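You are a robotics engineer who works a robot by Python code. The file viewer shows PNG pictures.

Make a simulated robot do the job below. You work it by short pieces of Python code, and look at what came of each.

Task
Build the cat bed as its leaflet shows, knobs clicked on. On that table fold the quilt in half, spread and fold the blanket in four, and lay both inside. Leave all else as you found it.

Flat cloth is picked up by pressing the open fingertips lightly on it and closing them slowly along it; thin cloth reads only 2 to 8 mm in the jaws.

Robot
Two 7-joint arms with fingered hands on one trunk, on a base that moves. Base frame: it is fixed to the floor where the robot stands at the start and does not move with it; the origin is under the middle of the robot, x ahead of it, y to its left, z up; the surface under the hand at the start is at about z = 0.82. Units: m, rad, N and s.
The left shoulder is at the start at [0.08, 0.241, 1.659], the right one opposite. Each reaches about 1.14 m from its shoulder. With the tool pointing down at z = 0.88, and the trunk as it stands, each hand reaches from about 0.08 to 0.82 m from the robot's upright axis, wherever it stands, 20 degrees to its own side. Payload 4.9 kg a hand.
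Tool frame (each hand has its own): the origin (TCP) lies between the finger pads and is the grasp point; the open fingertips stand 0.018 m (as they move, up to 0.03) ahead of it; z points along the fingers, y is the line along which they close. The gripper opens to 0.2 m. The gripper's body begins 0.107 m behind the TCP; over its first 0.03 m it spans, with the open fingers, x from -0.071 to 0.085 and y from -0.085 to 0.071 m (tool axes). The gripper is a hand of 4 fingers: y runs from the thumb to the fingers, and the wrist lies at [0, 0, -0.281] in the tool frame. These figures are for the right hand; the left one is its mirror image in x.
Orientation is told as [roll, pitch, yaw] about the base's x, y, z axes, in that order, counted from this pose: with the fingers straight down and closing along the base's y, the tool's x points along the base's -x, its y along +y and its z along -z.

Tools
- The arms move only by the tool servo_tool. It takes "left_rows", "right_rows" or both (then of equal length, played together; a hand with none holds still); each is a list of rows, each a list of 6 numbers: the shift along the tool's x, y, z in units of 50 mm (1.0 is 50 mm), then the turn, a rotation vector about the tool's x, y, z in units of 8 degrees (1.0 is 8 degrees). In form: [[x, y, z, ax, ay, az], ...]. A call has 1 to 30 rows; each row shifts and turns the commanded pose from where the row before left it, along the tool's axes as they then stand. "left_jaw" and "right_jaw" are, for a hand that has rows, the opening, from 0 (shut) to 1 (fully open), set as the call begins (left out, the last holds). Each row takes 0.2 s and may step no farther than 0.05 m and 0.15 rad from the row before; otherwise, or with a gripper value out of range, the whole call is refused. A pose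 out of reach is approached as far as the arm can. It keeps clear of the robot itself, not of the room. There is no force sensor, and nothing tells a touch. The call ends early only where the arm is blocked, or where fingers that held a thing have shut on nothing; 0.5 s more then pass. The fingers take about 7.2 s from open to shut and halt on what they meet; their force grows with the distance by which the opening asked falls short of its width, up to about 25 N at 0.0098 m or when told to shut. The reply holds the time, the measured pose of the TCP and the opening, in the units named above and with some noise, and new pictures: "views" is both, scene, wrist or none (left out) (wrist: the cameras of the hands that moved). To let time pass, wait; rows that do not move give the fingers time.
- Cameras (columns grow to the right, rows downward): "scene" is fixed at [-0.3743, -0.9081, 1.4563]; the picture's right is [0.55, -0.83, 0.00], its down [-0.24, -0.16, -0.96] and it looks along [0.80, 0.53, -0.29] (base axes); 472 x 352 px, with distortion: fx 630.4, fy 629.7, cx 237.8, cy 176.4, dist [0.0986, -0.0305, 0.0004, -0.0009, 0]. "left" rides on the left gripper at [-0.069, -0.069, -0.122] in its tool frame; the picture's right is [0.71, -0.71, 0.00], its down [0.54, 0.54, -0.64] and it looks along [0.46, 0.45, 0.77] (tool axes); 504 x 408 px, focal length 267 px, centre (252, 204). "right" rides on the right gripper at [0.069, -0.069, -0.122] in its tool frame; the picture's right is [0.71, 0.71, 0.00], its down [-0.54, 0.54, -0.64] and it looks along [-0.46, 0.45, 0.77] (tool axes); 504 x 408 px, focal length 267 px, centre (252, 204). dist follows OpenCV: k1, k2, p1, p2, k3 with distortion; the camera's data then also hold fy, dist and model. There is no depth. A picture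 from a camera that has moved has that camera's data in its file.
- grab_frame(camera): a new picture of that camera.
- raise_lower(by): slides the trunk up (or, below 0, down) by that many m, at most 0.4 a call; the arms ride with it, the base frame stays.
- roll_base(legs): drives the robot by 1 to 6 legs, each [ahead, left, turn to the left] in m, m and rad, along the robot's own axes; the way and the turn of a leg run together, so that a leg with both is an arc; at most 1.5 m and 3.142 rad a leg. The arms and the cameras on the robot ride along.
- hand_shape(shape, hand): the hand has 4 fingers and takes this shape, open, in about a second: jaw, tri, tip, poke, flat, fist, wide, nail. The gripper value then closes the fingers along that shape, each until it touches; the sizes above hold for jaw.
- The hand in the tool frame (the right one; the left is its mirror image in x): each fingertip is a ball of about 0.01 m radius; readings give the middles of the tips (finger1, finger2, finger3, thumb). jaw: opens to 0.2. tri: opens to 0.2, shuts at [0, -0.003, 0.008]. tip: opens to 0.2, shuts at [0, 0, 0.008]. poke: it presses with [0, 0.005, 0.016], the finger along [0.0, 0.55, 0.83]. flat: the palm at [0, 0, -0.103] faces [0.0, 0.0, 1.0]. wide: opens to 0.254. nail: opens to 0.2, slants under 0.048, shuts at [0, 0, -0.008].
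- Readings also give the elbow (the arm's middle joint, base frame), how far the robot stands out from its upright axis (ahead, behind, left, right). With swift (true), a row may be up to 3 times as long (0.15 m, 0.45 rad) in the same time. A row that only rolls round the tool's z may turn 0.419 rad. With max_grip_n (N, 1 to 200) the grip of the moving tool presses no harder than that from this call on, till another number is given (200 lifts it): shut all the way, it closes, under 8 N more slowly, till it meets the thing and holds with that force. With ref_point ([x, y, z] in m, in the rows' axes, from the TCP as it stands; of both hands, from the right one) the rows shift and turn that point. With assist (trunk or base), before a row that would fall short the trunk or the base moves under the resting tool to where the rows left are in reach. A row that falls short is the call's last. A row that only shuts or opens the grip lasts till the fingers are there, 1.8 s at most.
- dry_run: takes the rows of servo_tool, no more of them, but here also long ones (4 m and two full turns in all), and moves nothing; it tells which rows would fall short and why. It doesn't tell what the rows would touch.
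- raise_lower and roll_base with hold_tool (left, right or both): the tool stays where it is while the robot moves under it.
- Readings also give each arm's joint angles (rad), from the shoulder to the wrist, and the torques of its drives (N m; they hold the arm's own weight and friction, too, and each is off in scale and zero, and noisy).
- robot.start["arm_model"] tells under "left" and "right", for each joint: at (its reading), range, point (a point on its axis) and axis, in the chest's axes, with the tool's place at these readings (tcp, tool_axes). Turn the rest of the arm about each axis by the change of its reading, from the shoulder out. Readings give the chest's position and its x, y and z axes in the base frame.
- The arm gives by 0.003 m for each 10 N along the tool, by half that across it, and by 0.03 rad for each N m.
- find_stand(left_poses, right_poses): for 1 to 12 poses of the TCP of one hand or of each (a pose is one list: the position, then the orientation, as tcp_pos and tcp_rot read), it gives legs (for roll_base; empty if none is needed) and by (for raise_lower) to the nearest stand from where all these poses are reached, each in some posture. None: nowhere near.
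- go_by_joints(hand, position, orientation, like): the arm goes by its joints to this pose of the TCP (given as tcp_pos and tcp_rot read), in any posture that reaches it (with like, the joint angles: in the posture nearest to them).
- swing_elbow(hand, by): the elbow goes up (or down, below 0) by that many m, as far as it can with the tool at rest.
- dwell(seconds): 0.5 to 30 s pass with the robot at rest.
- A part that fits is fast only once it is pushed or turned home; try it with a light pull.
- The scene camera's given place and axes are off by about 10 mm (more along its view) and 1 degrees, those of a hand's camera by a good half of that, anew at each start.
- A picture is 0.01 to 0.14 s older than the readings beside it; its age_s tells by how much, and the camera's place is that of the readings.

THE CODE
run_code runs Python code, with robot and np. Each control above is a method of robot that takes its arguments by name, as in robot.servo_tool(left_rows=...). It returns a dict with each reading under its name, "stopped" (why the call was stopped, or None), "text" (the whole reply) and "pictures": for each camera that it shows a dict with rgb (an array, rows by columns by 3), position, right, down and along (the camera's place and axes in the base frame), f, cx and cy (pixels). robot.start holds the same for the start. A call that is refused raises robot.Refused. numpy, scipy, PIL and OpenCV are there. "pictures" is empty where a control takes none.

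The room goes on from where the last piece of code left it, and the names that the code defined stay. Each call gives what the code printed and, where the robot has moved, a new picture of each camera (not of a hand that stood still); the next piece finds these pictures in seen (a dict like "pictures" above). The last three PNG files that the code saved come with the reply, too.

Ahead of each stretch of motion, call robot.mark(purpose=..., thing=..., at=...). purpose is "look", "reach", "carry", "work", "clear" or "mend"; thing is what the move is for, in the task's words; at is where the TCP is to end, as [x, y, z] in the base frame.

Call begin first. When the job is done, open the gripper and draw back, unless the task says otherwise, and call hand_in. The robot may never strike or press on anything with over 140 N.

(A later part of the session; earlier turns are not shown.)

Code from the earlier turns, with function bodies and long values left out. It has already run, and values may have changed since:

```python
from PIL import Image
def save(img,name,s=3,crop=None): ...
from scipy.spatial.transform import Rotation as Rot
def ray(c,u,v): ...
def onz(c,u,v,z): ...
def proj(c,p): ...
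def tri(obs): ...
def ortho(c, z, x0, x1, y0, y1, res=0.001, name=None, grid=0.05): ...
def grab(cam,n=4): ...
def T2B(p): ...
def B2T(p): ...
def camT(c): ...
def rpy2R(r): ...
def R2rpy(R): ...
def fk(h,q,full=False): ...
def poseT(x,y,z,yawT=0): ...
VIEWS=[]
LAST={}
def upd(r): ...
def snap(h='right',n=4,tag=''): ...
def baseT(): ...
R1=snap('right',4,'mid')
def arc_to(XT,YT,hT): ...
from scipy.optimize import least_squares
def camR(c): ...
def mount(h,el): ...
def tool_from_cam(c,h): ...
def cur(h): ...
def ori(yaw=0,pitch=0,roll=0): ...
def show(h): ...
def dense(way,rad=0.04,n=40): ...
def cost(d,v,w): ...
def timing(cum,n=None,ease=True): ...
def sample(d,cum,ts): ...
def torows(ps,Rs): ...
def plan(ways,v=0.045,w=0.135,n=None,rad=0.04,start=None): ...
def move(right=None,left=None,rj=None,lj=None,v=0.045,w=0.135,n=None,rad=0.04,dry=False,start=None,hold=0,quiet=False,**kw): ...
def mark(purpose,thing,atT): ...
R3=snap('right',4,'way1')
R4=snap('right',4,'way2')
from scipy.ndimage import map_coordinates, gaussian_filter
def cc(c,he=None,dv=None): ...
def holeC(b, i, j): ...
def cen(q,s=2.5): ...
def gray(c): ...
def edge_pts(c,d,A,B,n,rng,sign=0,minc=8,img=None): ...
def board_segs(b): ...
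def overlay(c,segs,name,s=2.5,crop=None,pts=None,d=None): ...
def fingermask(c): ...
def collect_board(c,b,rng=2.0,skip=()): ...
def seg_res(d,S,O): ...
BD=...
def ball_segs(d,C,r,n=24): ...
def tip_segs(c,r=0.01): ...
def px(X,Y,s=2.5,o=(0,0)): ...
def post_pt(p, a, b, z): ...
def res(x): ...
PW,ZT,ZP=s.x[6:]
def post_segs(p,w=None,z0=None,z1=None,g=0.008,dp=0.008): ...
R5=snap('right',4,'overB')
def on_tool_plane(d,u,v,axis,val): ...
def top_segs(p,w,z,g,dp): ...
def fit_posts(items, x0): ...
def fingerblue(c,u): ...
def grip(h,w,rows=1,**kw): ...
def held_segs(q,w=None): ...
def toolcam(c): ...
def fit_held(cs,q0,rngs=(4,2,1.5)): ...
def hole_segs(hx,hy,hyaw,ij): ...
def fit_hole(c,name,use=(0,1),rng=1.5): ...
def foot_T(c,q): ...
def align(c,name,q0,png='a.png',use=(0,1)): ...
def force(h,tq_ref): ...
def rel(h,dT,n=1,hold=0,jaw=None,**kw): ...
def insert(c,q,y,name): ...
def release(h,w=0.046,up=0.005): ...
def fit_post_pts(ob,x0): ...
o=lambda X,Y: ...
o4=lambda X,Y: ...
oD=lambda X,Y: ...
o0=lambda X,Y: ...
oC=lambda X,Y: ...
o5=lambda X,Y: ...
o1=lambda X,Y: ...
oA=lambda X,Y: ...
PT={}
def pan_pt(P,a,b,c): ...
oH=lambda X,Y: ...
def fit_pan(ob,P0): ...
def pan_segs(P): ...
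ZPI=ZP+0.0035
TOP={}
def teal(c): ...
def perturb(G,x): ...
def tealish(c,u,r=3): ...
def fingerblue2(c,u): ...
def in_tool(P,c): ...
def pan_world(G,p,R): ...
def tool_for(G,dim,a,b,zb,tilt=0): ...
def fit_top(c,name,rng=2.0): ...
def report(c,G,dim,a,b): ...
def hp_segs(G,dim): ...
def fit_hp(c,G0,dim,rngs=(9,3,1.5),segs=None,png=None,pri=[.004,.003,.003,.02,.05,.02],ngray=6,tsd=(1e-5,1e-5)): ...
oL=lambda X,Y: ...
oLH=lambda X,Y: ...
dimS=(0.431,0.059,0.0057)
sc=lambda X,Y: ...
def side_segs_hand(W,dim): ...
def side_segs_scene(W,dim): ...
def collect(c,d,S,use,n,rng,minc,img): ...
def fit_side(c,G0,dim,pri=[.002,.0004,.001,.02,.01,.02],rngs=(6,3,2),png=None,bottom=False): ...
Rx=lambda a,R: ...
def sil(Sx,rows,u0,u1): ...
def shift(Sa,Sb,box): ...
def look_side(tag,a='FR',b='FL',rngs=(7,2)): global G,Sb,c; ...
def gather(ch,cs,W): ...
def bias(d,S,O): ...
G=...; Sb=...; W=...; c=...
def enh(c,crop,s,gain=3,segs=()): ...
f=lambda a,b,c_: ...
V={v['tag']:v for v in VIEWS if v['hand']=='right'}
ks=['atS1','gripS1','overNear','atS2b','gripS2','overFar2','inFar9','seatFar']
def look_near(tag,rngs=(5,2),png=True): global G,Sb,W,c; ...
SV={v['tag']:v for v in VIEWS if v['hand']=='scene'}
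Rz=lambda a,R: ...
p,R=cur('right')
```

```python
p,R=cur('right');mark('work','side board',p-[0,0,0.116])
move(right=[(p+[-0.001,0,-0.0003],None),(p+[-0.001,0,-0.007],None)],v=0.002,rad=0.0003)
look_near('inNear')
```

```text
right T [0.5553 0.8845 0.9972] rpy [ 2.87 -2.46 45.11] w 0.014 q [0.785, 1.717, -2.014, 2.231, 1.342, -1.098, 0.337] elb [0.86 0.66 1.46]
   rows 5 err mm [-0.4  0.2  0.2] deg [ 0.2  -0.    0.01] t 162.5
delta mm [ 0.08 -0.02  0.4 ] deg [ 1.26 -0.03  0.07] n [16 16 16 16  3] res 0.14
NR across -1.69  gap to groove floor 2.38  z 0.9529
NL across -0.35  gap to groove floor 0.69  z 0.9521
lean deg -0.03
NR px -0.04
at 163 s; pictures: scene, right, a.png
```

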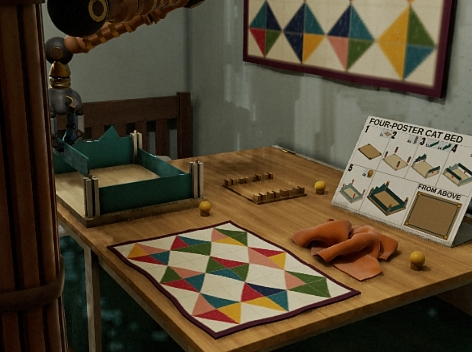

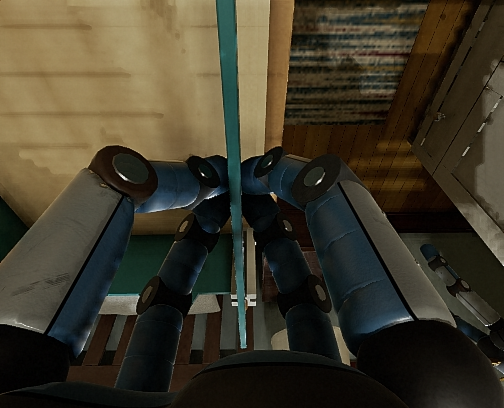

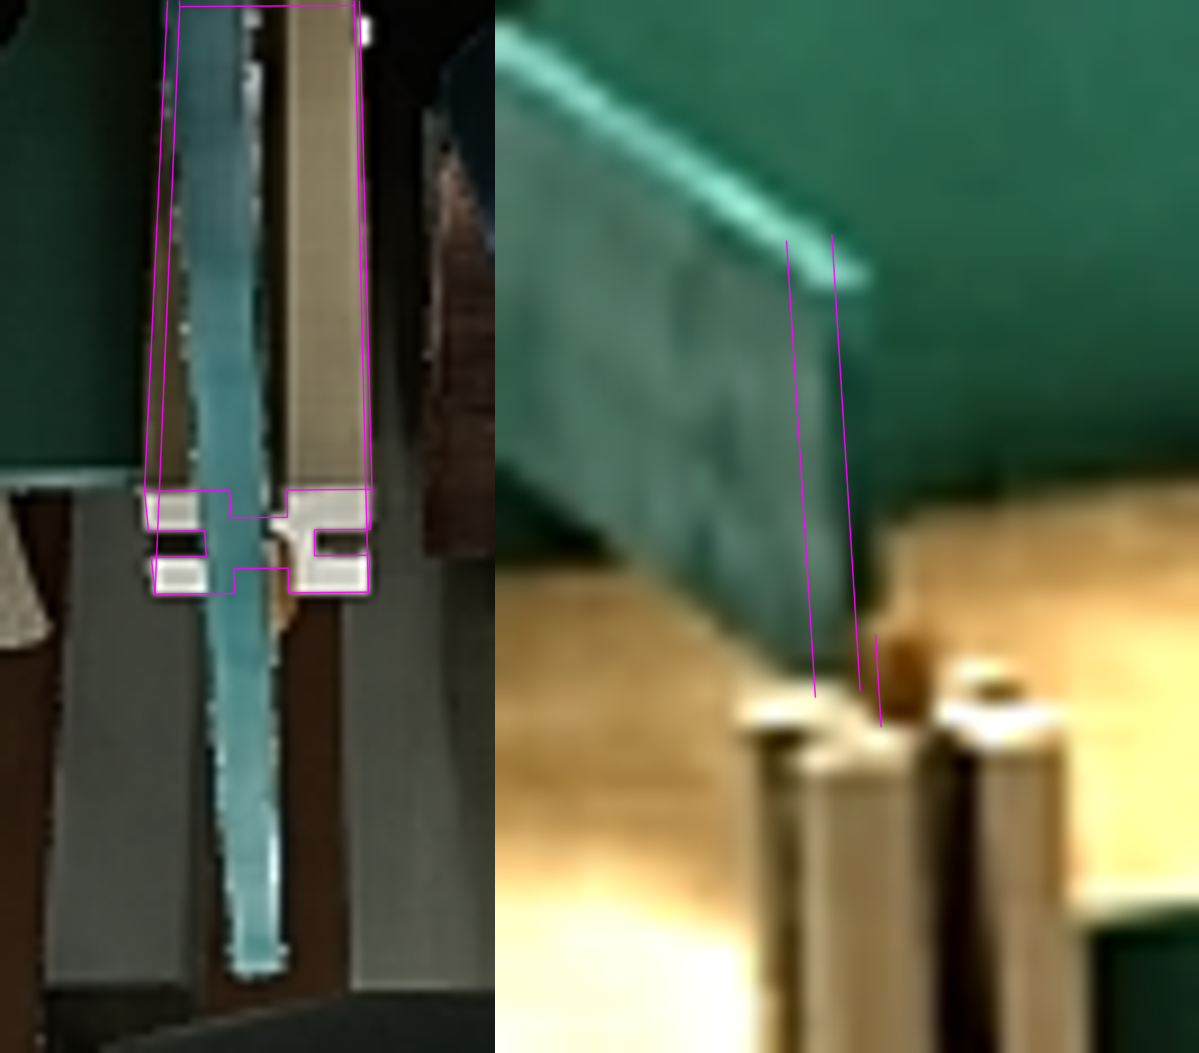

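```python
SV={v['tag']:v for v in VIEWS if v['hand']=='scene'};V={v['tag']:v for v in VIEWS if v['hand']=='right'}
def ridge(Sx,us,v0,v1):
    g=gaussian_filter(np.asarray(Sx['rgb'],float).sum(2),0.4);o=[]
    for u in us:
        col=g[v0:v1,u];m=col.argmax();a,b,c_=col[m-1:m+2];o.append(v0+m+0.5*(a-c_)/(a-2*b+c_))
    return np.array(o)
Gs=G;res_={}
for k in('inNear','overNear3','overNear2','overNear'):
    Gs=fit_side(V[k],Gs,dimS,rngs=(8,2),pri=[.002,.0001,.0001,.05,.001,.02]);d=cc(V[k]);p_,R_=pan_world(Gs,d['tp'],d['tR'])
    line=proj(cc(SV[k]),np.array([p_+R_@[0,a,0] for a in np.linspace(-.2155,0,30)]));us=np.array([72,76,80,84]);vm=np.interp(us,line[::-1,0],line[::-1,1])
    print(k,vm.round(1),np.array([ridge(SV[k],[u],int(v)-3,int(v)+5)[0] for u,v in zip(us,vm)]).round(1)-vm.round(1));report(V[k],Gs,dimS,'NR','NL')
Image.fromarray(np.hstack([enh(SV[k],(60,136,104,194),11,2.2) for k in('overNear2','overNear3','inNear')])).save('a.png')
Image.fromarray(np.hstack([overlay(V[k],[],None,14,(226,275,264,355)) for k in('overNear2','overNear3','inNear')])).save('b.png')
```

```text
delta mm [-0. -0.  0.] deg [ 0. -0.  0.] n [16 16 16 16  3] res 0.13
inNear [147.1 149.8 152.4 155.1] [0.6 0.4 0.6 0.7]
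NR across -1.69  gap to groove floor 2.38  z 0.9529
NL across -0.35  gap to groove floor 0.69  z 0.9521
lean deg -0.03
delta mm [-0.1 -0.  -0. ] deg [-1.37 -0.   -0.08] n [16 16 16 16  3] res 0.1
overNear3 [143.7 146.  148.3 150.6] [0.3 0.6 0.7 0.7]
NR across -0.68  gap to groove floor 0.69  z 0.9656
NL across 1.31  gap to groove floor 2.56  z 0.9531
lean deg -0.02
delta mm [-0.05 -0.   -0.01] deg [ 0.19 -0.    0.09] n [16 16 16 16  3] res 0.15
overNear2 [143.3 145.6 147.9 150.1] [0.8 0.6 0.5 0.8]
NR across 0.62  gap to groove floor 0.64  z 0.9663
NL across -1.73  gap to groove floor 2.57  z 0.9555
lean deg -0.13
delta mm [ 0.02 -0.   -0.  ] deg [ 0.05 -0.   -0.1 ] n [16 16 16 16  3] res 0.16
overNear [140.5 142.8 145.  147.3] [0.6 0.6 0.9 0.7]
NR across 2.23  gap to groove floor 2.43  z 0.9734
NL across 0.88  gap to groove floor 0.77  z 0.9627
lean deg -0.16
at 163 s; pictures: a.png, b.png
```

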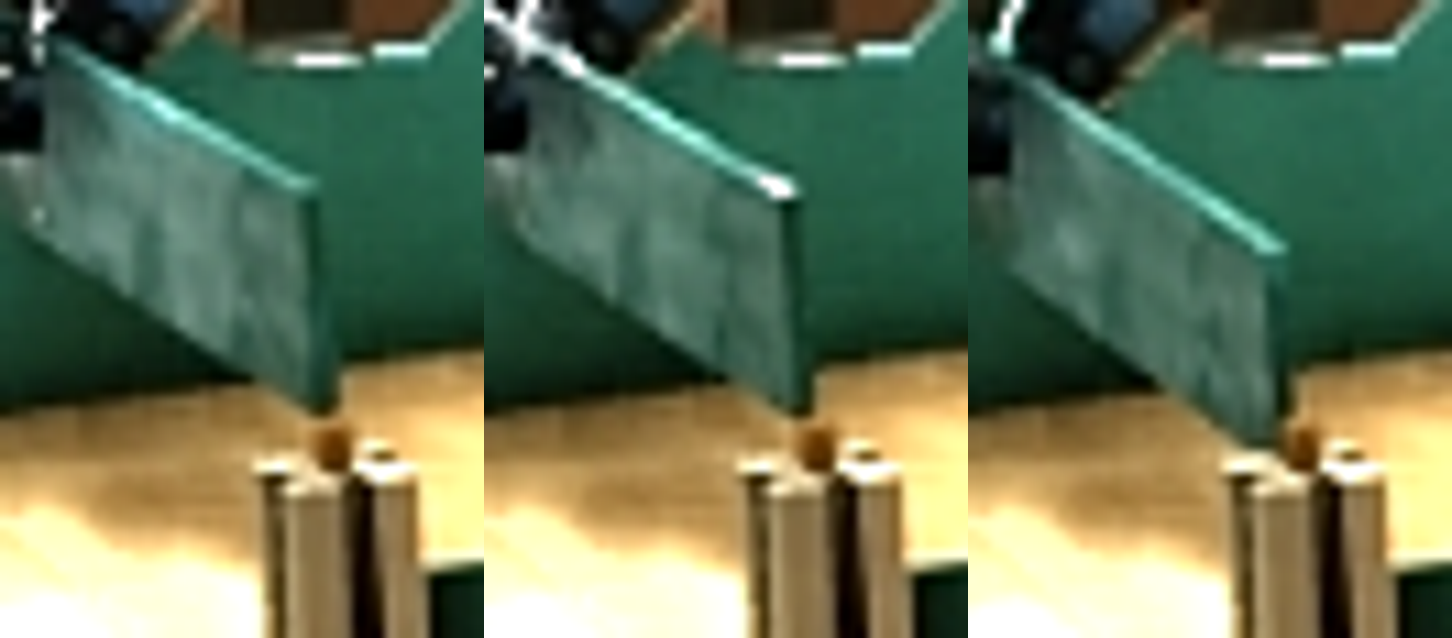

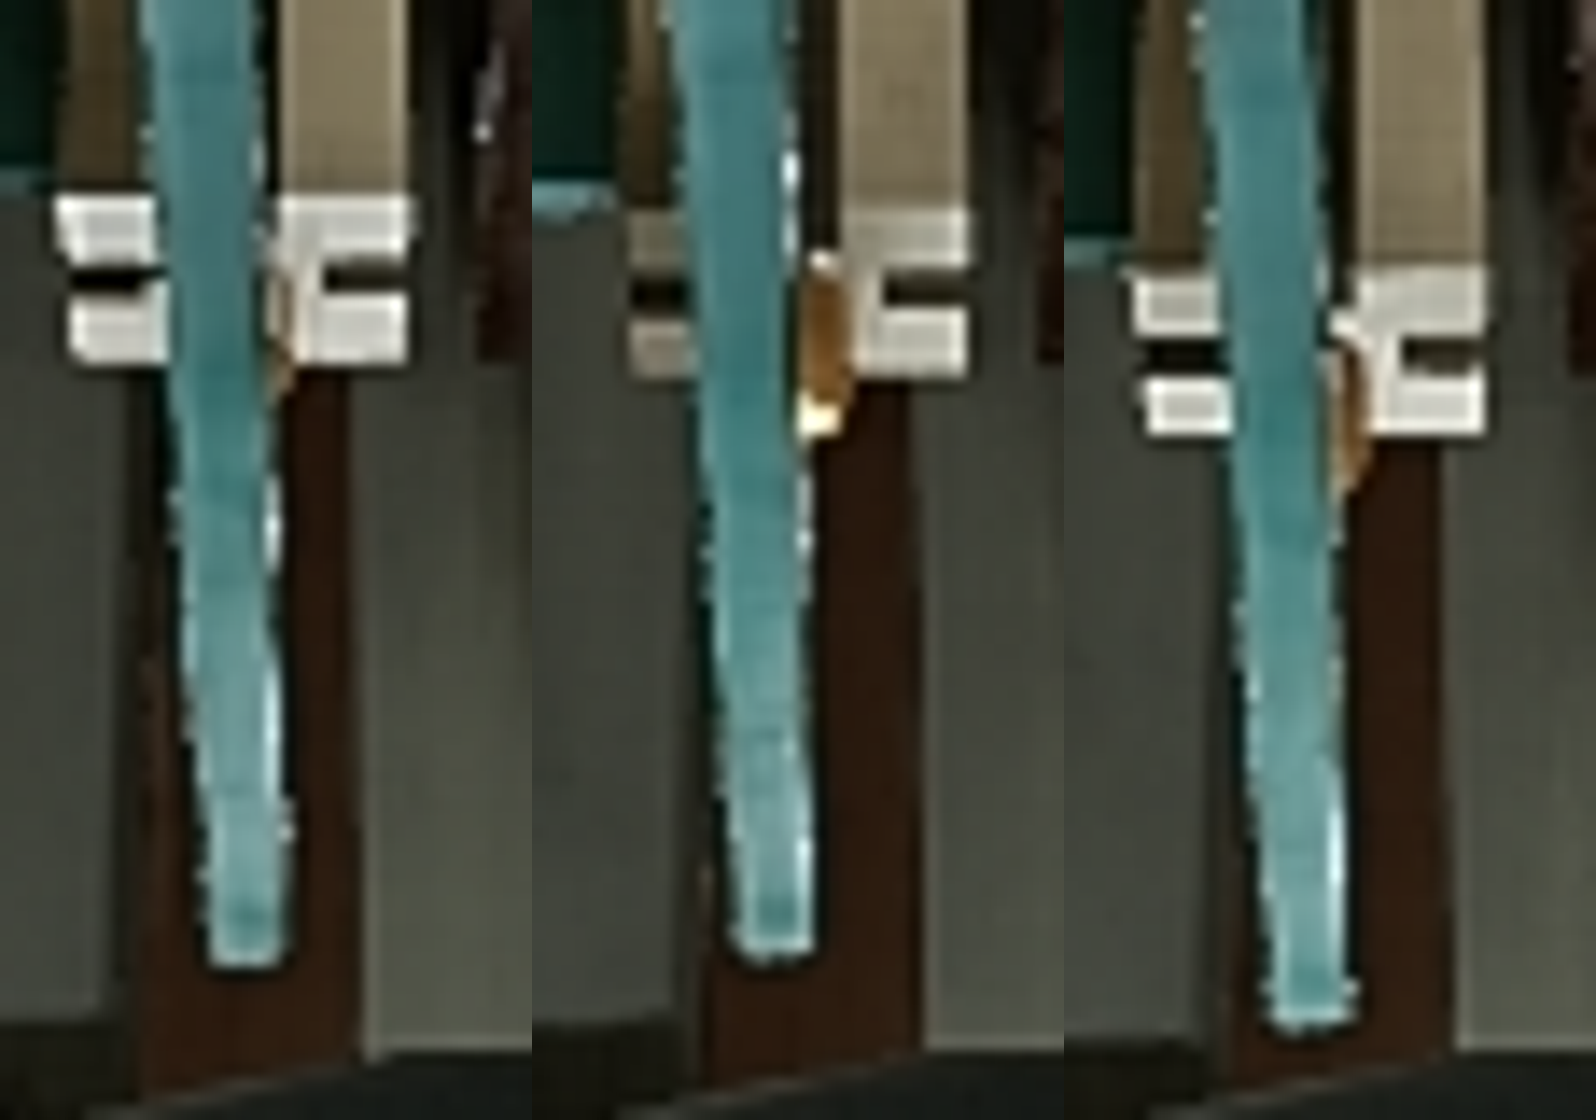

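```python
p,R=cur('right');mark('mend','side board',p)
G=perturb(G,np.array([0,0,-0.001,0,np.radians(-1.3),0]))
move(right=[(p+[0,-0.0003,0],Rx(2.8,R))],v=0.002,w=0.014)
def look_near(tag,rngs=(7,2)):
    global G,c,Sb,W
    c=snap('right',6,tag);Sb=snap('scene',12,tag);G=fit_side(c,G,dimS,rngs=rngs,pri=[.002,.0002,.0002,.05,.001,.02]);report(c,G,dimS,'NR','NL');print('NR px',shift(SV['overNear'],Sb,(80,182,102,190)))
    fit_top(c,'NL')
    Image.fromarray(np.hstack([overlay(c,[],None,13,(226,275,264,355)),enh(Sb,(66,144,104,196),20,2.2)])).save('a.png')
look_near('inNear2')
```

```text
right T [0.5552 0.8836 0.9968] rpy [ 4.49 -4.53 45.  ] w 0.014 q [0.796, 1.721, -2.026, 2.264, 1.271, -1.08, 0.387] elb [0.87 0.65 1.46]
   rows 5 err mm [-0.1 -0.7 -0.4] deg [-0.19 -0.32 -0.02] t 164.0
delta mm [ 0.13 -0.    0.06] deg [-0.91 -0.   -0.15] n [16 16 16 16  3] res 0.15
NR across -0.75  gap to groove floor 2.65  z 0.9451
NL across 1.95  gap to groove floor 0.59  z 0.9572
lean deg -1.66
NR px -0.03
NL [0.5546 1.1081 0.0141] moved mm [ 0.19 -0.24] 39 0.11
at 164 s; pictures: scene, a.png
```

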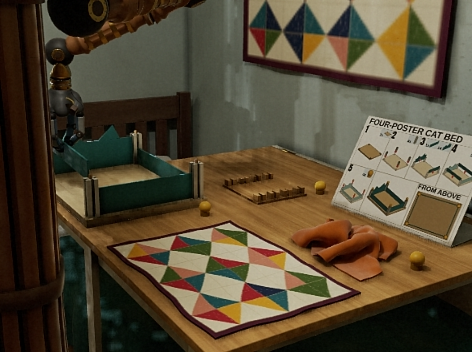

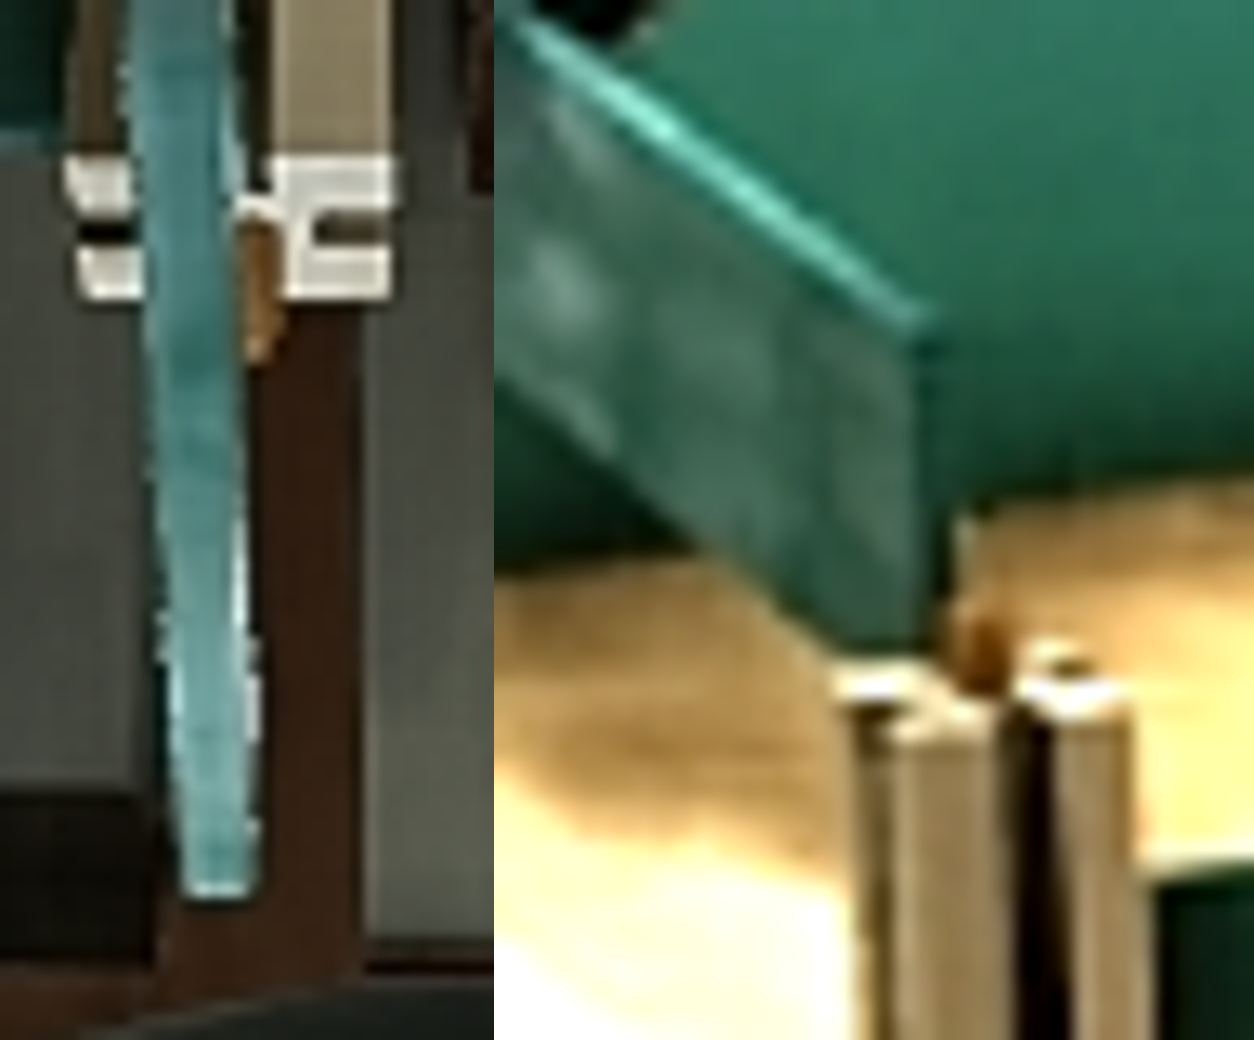

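```python
p,R=cur('right');Ry=lambda a,R:Rot.from_euler('y',np.radians(a)).as_matrix()@R
move(right=[(p+[0.0002,-0.0019,0],Rz(0.3,Ry(1.2,R)))],n=2)
look_near('inNear3')
```

```text
right T [0.5557 0.8818 0.9964] rpy [ 5.26 -3.74 44.98] w 0.014 q [0.813, 1.716, -2.025, 2.265, 1.278, -1.066, 0.37] elb [0.87 0.64 1.46]
   rows 2 err mm [ 0.3  0.2 -0.4] deg [-0.02 -0.1  -0.27] t 164.9
delta mm [ 0.   -0.    0.05] deg [-0.   -0.    0.04] n [16 16 16 16  3] res 0.16
NR across -1.00  gap to groove floor 0.91  z 0.9448
NL across 1.43  gap to groove floor 2.32  z 0.9568
lean deg -0.56
NR px -0.04
NL [0.5545 1.1085 0.012 ] moved mm [0.07 0.14] 37 0.13
at 165 s; pictures: scene, a.png
```

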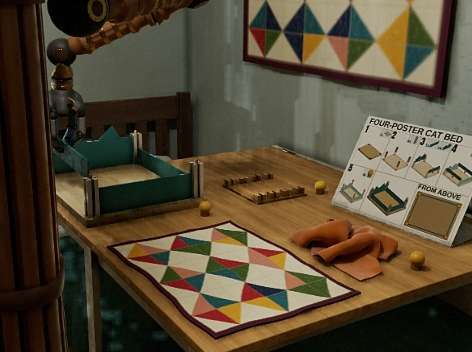

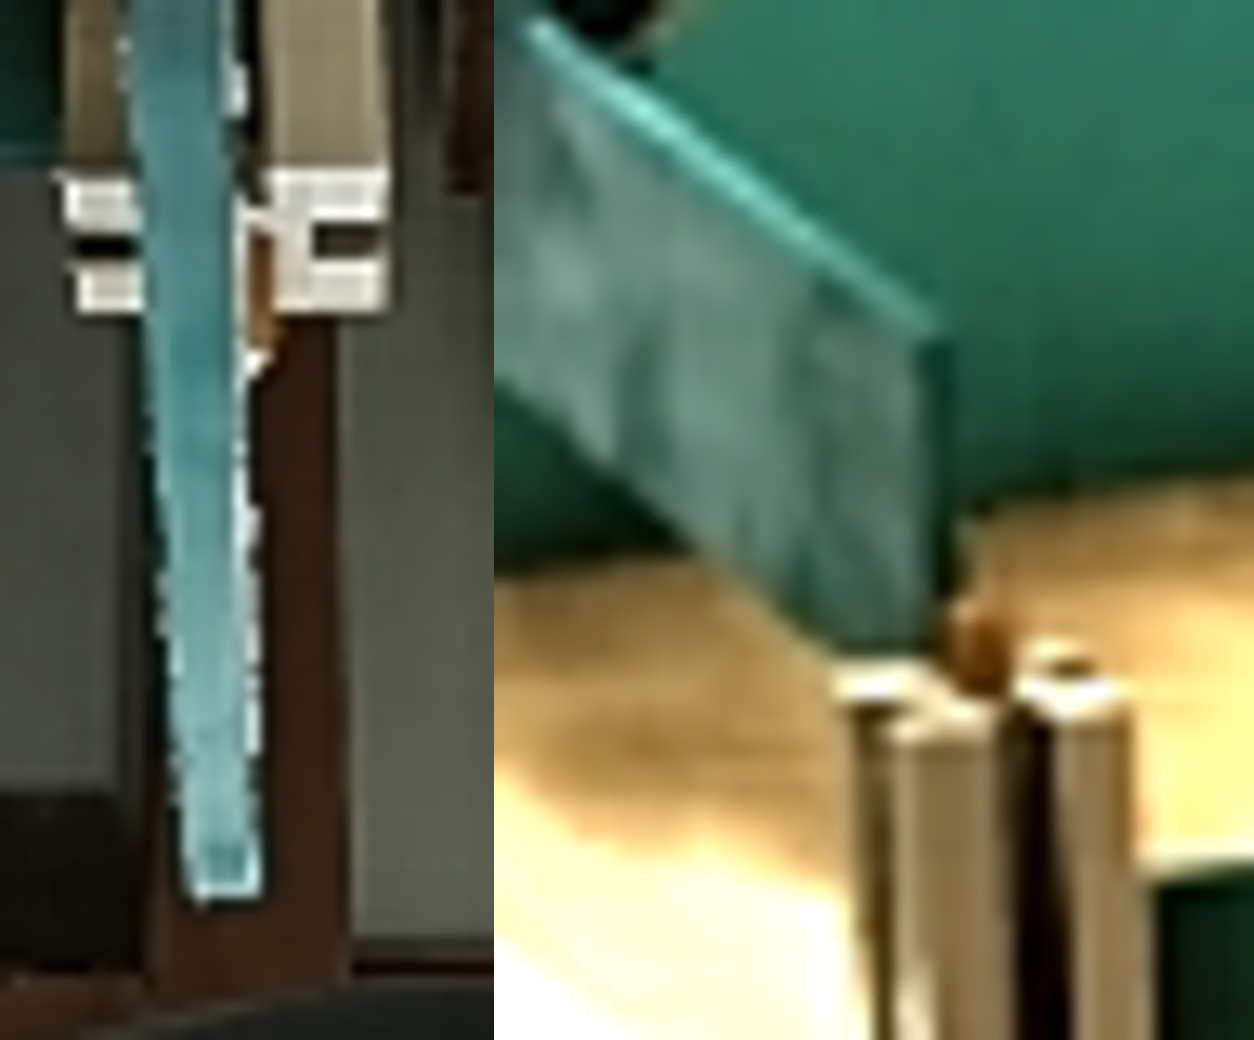

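```python
p,R=cur('right')
move(right=[(p+[-0.0003,0,-0.002],Rz(0.13,R))],n=1)
look_near('inNear4')
```

```text
right T [0.5555 0.8823 0.9944] rpy [ 5.28 -3.64 45.49] w 0.0144 q [0.812, 1.714, -2.028, 2.262, 1.278, -1.063, 0.358] elb [0.87 0.64 1.45]
   rows 1 err mm [0.1 0.5 0. ] deg [-0.05  0.09  0.39] t 165.6
delta mm [ 0.07 -0.    0.04] deg [-0.23 -0.   -0.21] n [16 16 16 16  3] res 0.15
NR across -0.10  gap to groove floor 1.11  z 0.9439
NL across 0.05  gap to groove floor 2.07  z 0.9538
lean deg -0.46
NR px -0.04
NL [0.5545 1.1083 0.0283] moved mm [ 0.14 -0.05] 41 0.13
at 166 s; pictures: scene, a.png
```

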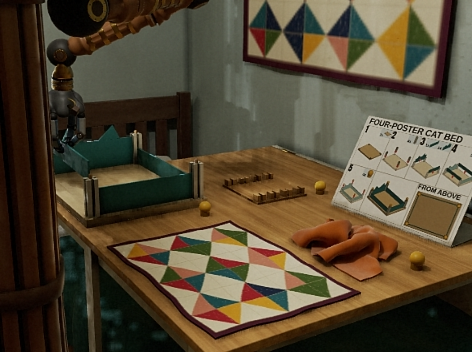

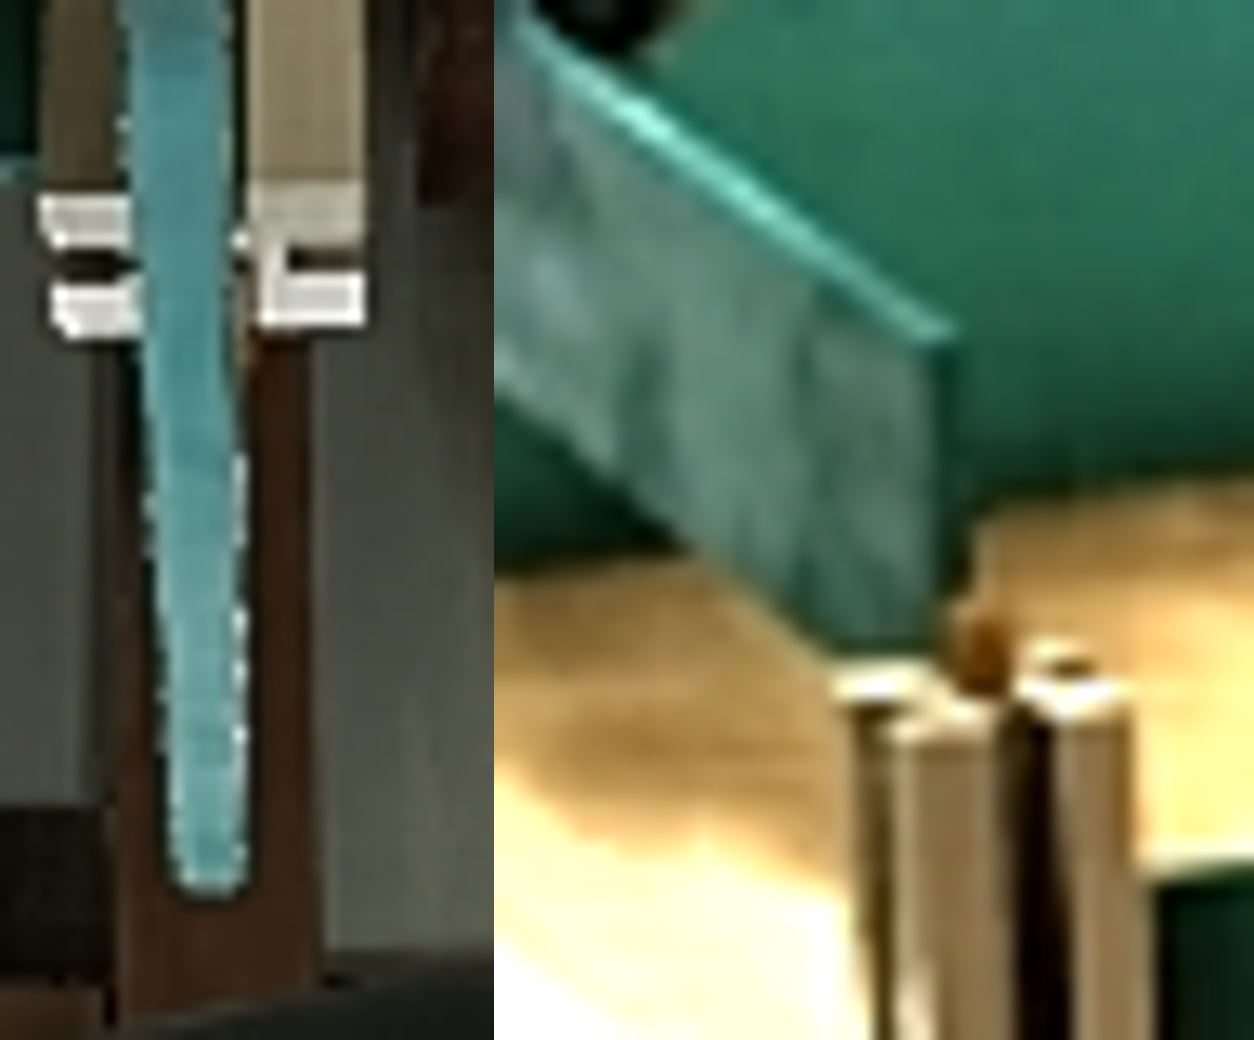

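```python
p,R=cur('right');mark('work','side board',p-[0,0,0.106])
move(right=[(p+[0,0,-0.008],Rx(-1.0,R))],v=0.003)
look_near('inNear5')
```

```text
right T [0.5552 0.8821 0.9862] rpy [ 4.74 -3.08 45.52] w 0.0144 q [0.803, 1.7, -2.039, 2.244, 1.279, -1.066, 0.349] elb [0.87 0.65 1.45]
   rows 4 err mm [-0.2 -0.2 -0.2] deg [ 0.22  0.   -0.  ] t 166.9
delta mm [ 0.02 -0.    0.03] deg [-0.11 -0.   -0.  ] n [16 16 16 16  3] res 0.14
NR across -0.35  gap to groove floor 0.11  z 0.9391
NL across -0.16  gap to groove floor 2.96  z 0.9423
lean deg -0.45
NR px -0.03
NL [0.5545 1.108  0.0106] moved mm [ 0.12 -0.31] 45 0.08
at 167 s; pictures: scene, right, a.png
```

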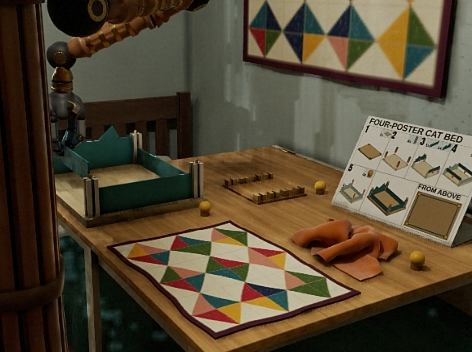

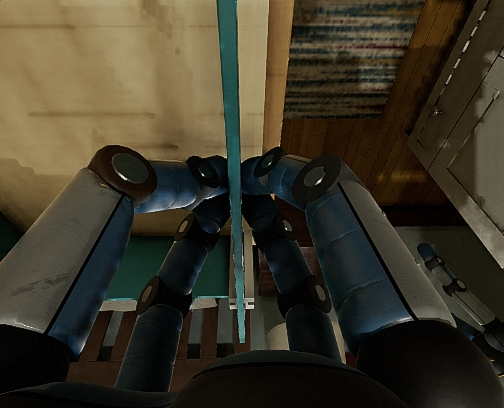

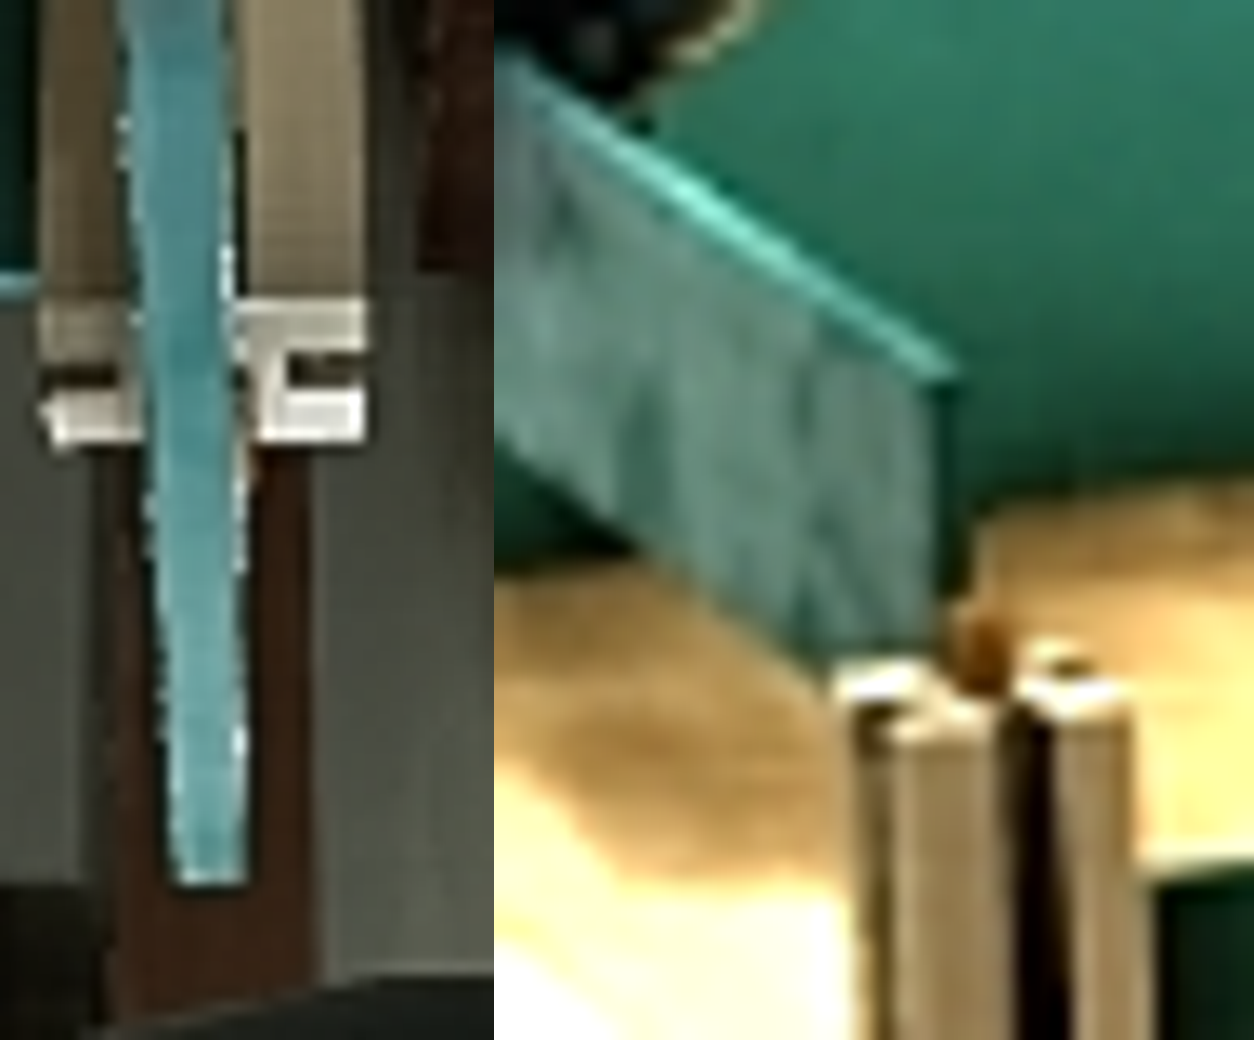

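```python
p,R=cur('right');tq0=np.array(LAST['right_joint torques']);Rn=Rx(-0.4,R)
move(right=[(p+[0.0002,0.0015,-0.012],Rn),(p+[0.0002,0.0015,-0.1023],Rn)],v=0.012,rad=0.003)
print(force('right',tq0))
c=snap('right',6,'seatNear');G=fit_side(c,G,dimS,rngs=(7,2),pri=[.002,.0002,.0002,.05,.001,.02]);report(c,G,dimS,'NR','NL')
# knob shape from earlier pictures
save(V['atC']['rgb'],'a.png',16,(235,275,285,325))
save(V['overC']['rgb'],'b.png',16,(464,235,504,285))
save(V['overD']['rgb'],'c.png',16,(215,222,265,262))
```

```text
right T [0.5552 0.8833 0.8889] rpy [ 4.66 -2.56 45.66] w 0.0144 q [0.756, 1.553, -2.183, 2.121, 1.119, -1.007, 0.356] elb [0.86 0.66 1.38]
   rows 11 err mm [-0.2 -0.3  5. ] deg [-0.03  0.32  0.13] t 169.6
[2.1 2.4 6.9]
delta mm [-0.23 -0.01  0.02] deg [-0.36 -0.   -0.24] n [16 16 16 16  3] res 0.12
NR across -1.24  gap to groove floor 0.56  z 0.8448
NL across -0.20  gap to groove floor 2.51  z 0.8420
lean deg -0.13
at 170 s; pictures: scene, right, a.png, b.png, c.png
```

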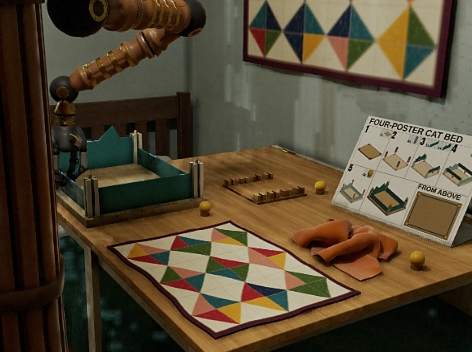

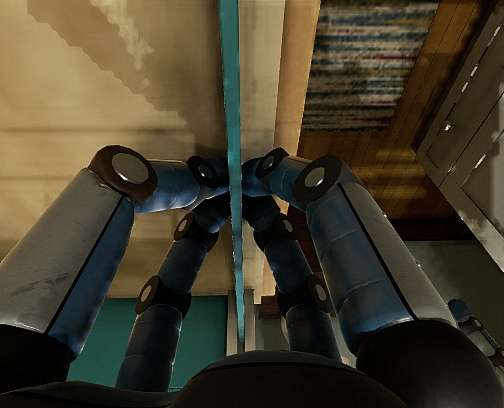

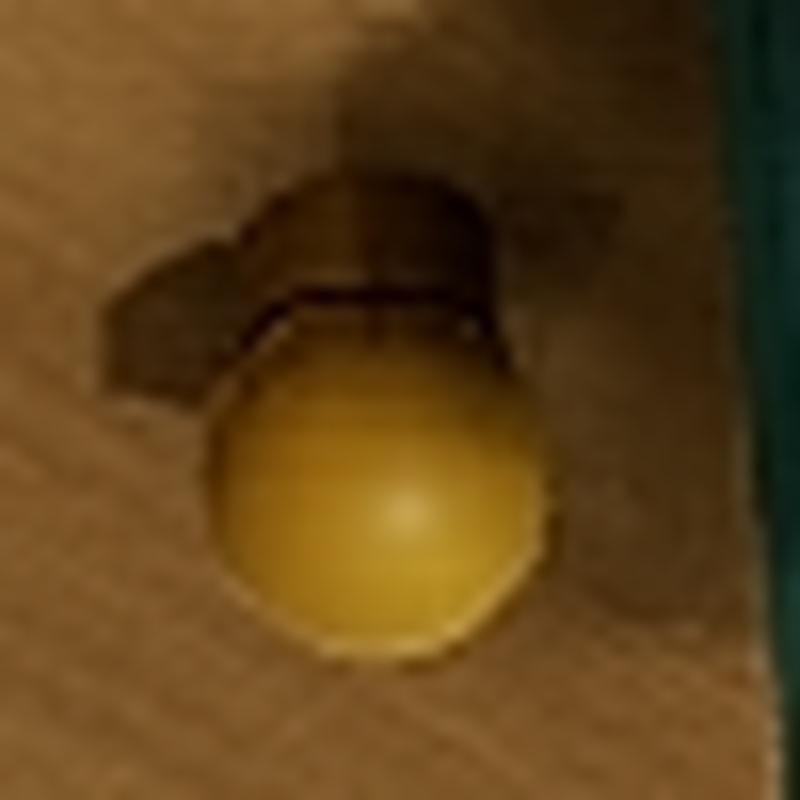

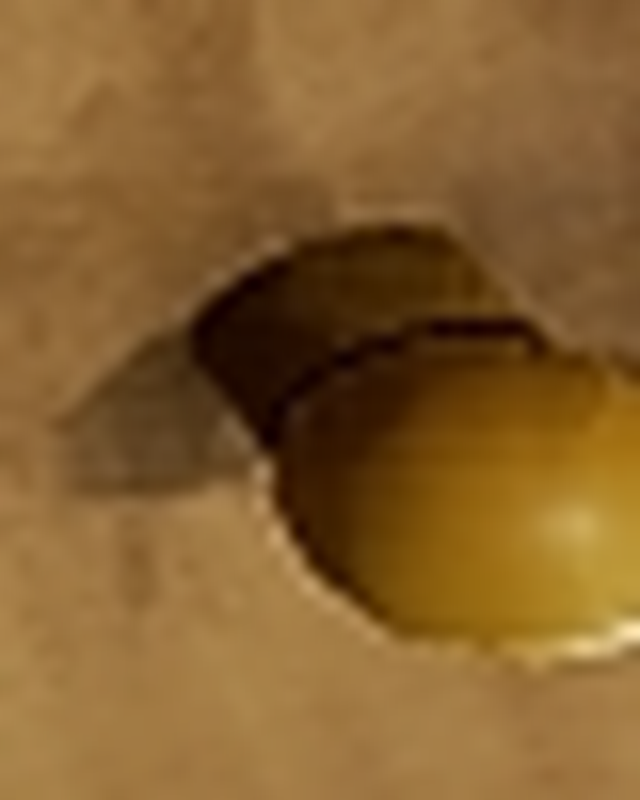

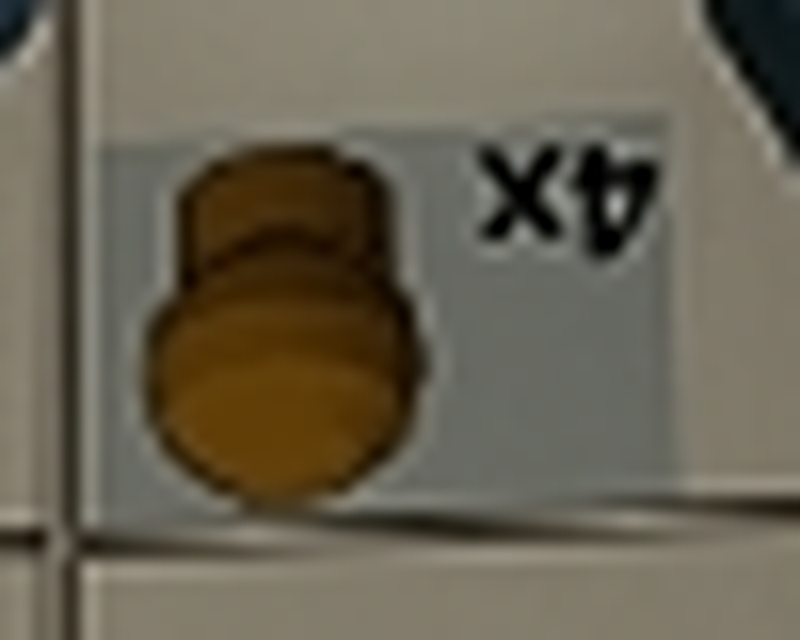

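```python
mark('clear','side board',[0.555,0.883,0.97])
rel('right',[0,0,0.005],1,hold=2,jaw=0.05)
def yel(c):
    if 'yel' not in c:
        im=np.asarray(c['rgb'],float)+4;c['yel']=gaussian_filter(200*((im[...,0]+im[...,1])/2-im[...,2])/((im[...,0]+im[...,1])/2+im[...,2])+0.35*im[...,1],0.5)
    return c['yel']
def fit_ball(cs,C0,r0,free_r=True,rngs=(4,2),sd=0.004):
    x=np.r_[C0,r0]
    for rng in rngs:
        OO=[]
        for c in cs:
            d=cc(c);O=[]
            for i,(A,B) in enumerate(ball_segs(d,x[:3],x[3],36)):
                v=(A+B)/2-x[:3]
                if v[2]<-0.25*x[3]: continue
                O+=[(i,t,u) for t,u in edge_pts(c,d,A+(B-A)*.25,A+(B-A)*.75,2,rng,0,4,yel(c))[:1] if not fingerblue(c,u)]
            OO.append((d,[(i,.25+.5*t,u) for i,t,u in O]))
        s=least_squares(lambda y:np.r_[np.concatenate([seg_res(d,ball_segs(d,y[:3],y[3],36),O) for d,O in OO])/.3,(y[:3]-C0)/sd,(y[3]-r0)/(.002 if free_r else 1e-6)],x,loss='cauchy' if rng<3 else 'soft_l1',x_scale=.001);x=s.x
    print(x.round(4),[len(O) for d,O in OO],round(np.median(abs(s.fun))*.3,2));return x
V={v['tag']:v for v in VIEWS if v['hand']=='right'}
K1=fit_ball([R1,R4,R5,V['atB'],V['toC2'],V['liftB']],PT['K1'],0.0165)
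K2=fit_ball([R1,R3,R4],PT['K2'],0.0165)
K3=fit_ball([V['overC'],V['atC'],V['overFoot']],PT['K3'],0.0165)
def circ(C,r,n=24): 
    P=[np.array(C)+r*np.array([np.cos(t),np.sin(t),0]) for t in np.linspace(0,2*np.pi,n+1)];return [(P[i],P[i+1]) for i in range(n)]
def knob_segs(c,K): return ball_segs(cc(c),K[:3],K[3])+circ([K[0],K[1],ZT],0.013)
def around(c,p,segs,s=12,w=22):
    u=proj(cc(c),np.array(p)).round().astype(int);return overlay(c,segs,None,s,(u[0]-w,u[1]-w,u[0]+w,u[1]+w))
Image.fromarray(np.hstack([around(k,K[:3],knob_segs(k,K)) for k,K in((V['atC'],K3),(V['overFoot'],K3),(R4,K2))])).save('a.png')
print(onz(cc(SV['atS1']),*px(1251,775,3),K1[2]))
```

```text
rel [0.5551 0.8828 0.8893] moved mm [-0.1 -0.5  0.4] w 0.0445 None
[0.8641 0.563  0.8434 0.017 ] [30, 30, 29, 27, 25, 29] 0.25
[0.9639 0.7959 0.8387 0.0172] [23, 21, 22] 0.26
[1.293  0.5574 0.8414 0.0167] [19, 21, 22] 0.18
[ 1.13015918 -0.00218705  0.84335762]
at 171 s; pictures: scene, right, a.png
```

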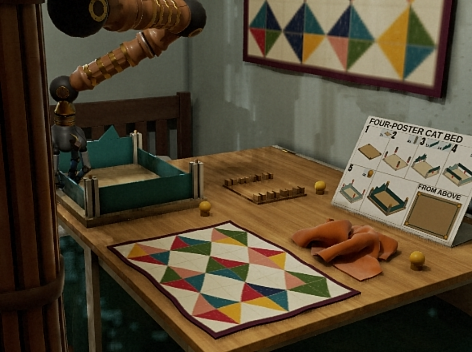

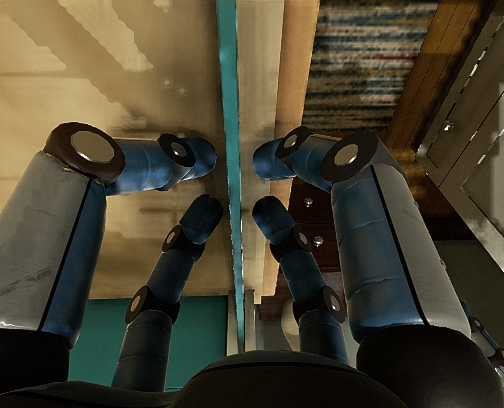

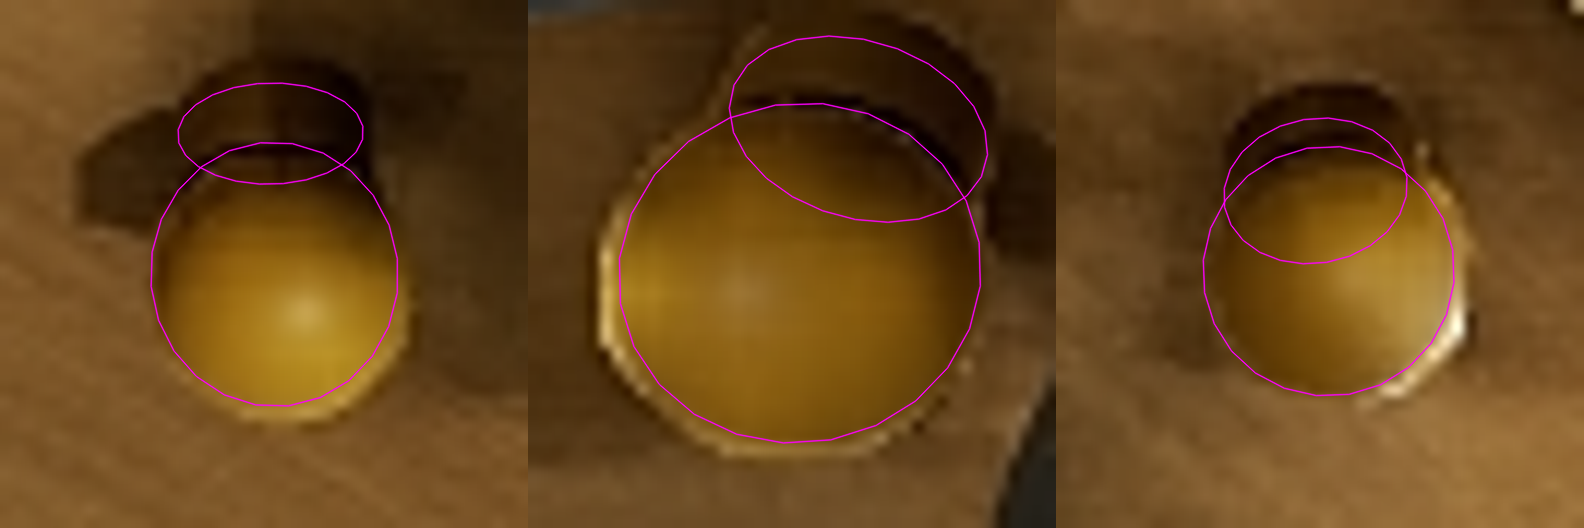

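```python
K1=np.array([0.8636,0.5627,0.845]);p,R=cur('right');RK=ori(40)
mark('reach','knob',K1+[0,0,0.008])
way=[([p[0]+0.005,p[1],0.99],None),([0.80,0.60,1.0],RK),([K1[0],K1[1],0.93],RK),([K1[0],K1[1],0.895],RK)]
r=move(right=way+[(K1+[0,0,.008],RK)],dry=True,rad=0.03)
if 'every row' in r['text']:
    move(right=way,rad=0.03,rj=0.052)
    c=snap('right',6,'overK1');Image.fromarray(np.hstack([around(c,K1,knob_segs(c,np.r_[K1,.018]),8,45),around(c,K1,[],8,45)])).save('a.png')
```

```text
16 rows: every row is in reach
right fingertips at the last pose, as now bent (base frame): [[0.987, 0.168, 0.847], [1.006, 0.203, 0.847], [1.042, 0.182, 0.847], [1.023, 0.146, 0.847]]
right T [0.8635 0.562  0.896 ] rpy [-0.01 -0.18 39.89] w 0.053 q [1.676, 1.763, -2.363, 2.199, 1.206, -0.824, -0.459] elb [0.89 0.26 1.46]
   rows 15 err mm [-0.1 -0.7  1. ] deg [ 0.1  -0.14 -0.11] t 174.3
at 174 s; pictures: scene, right, a.png
```

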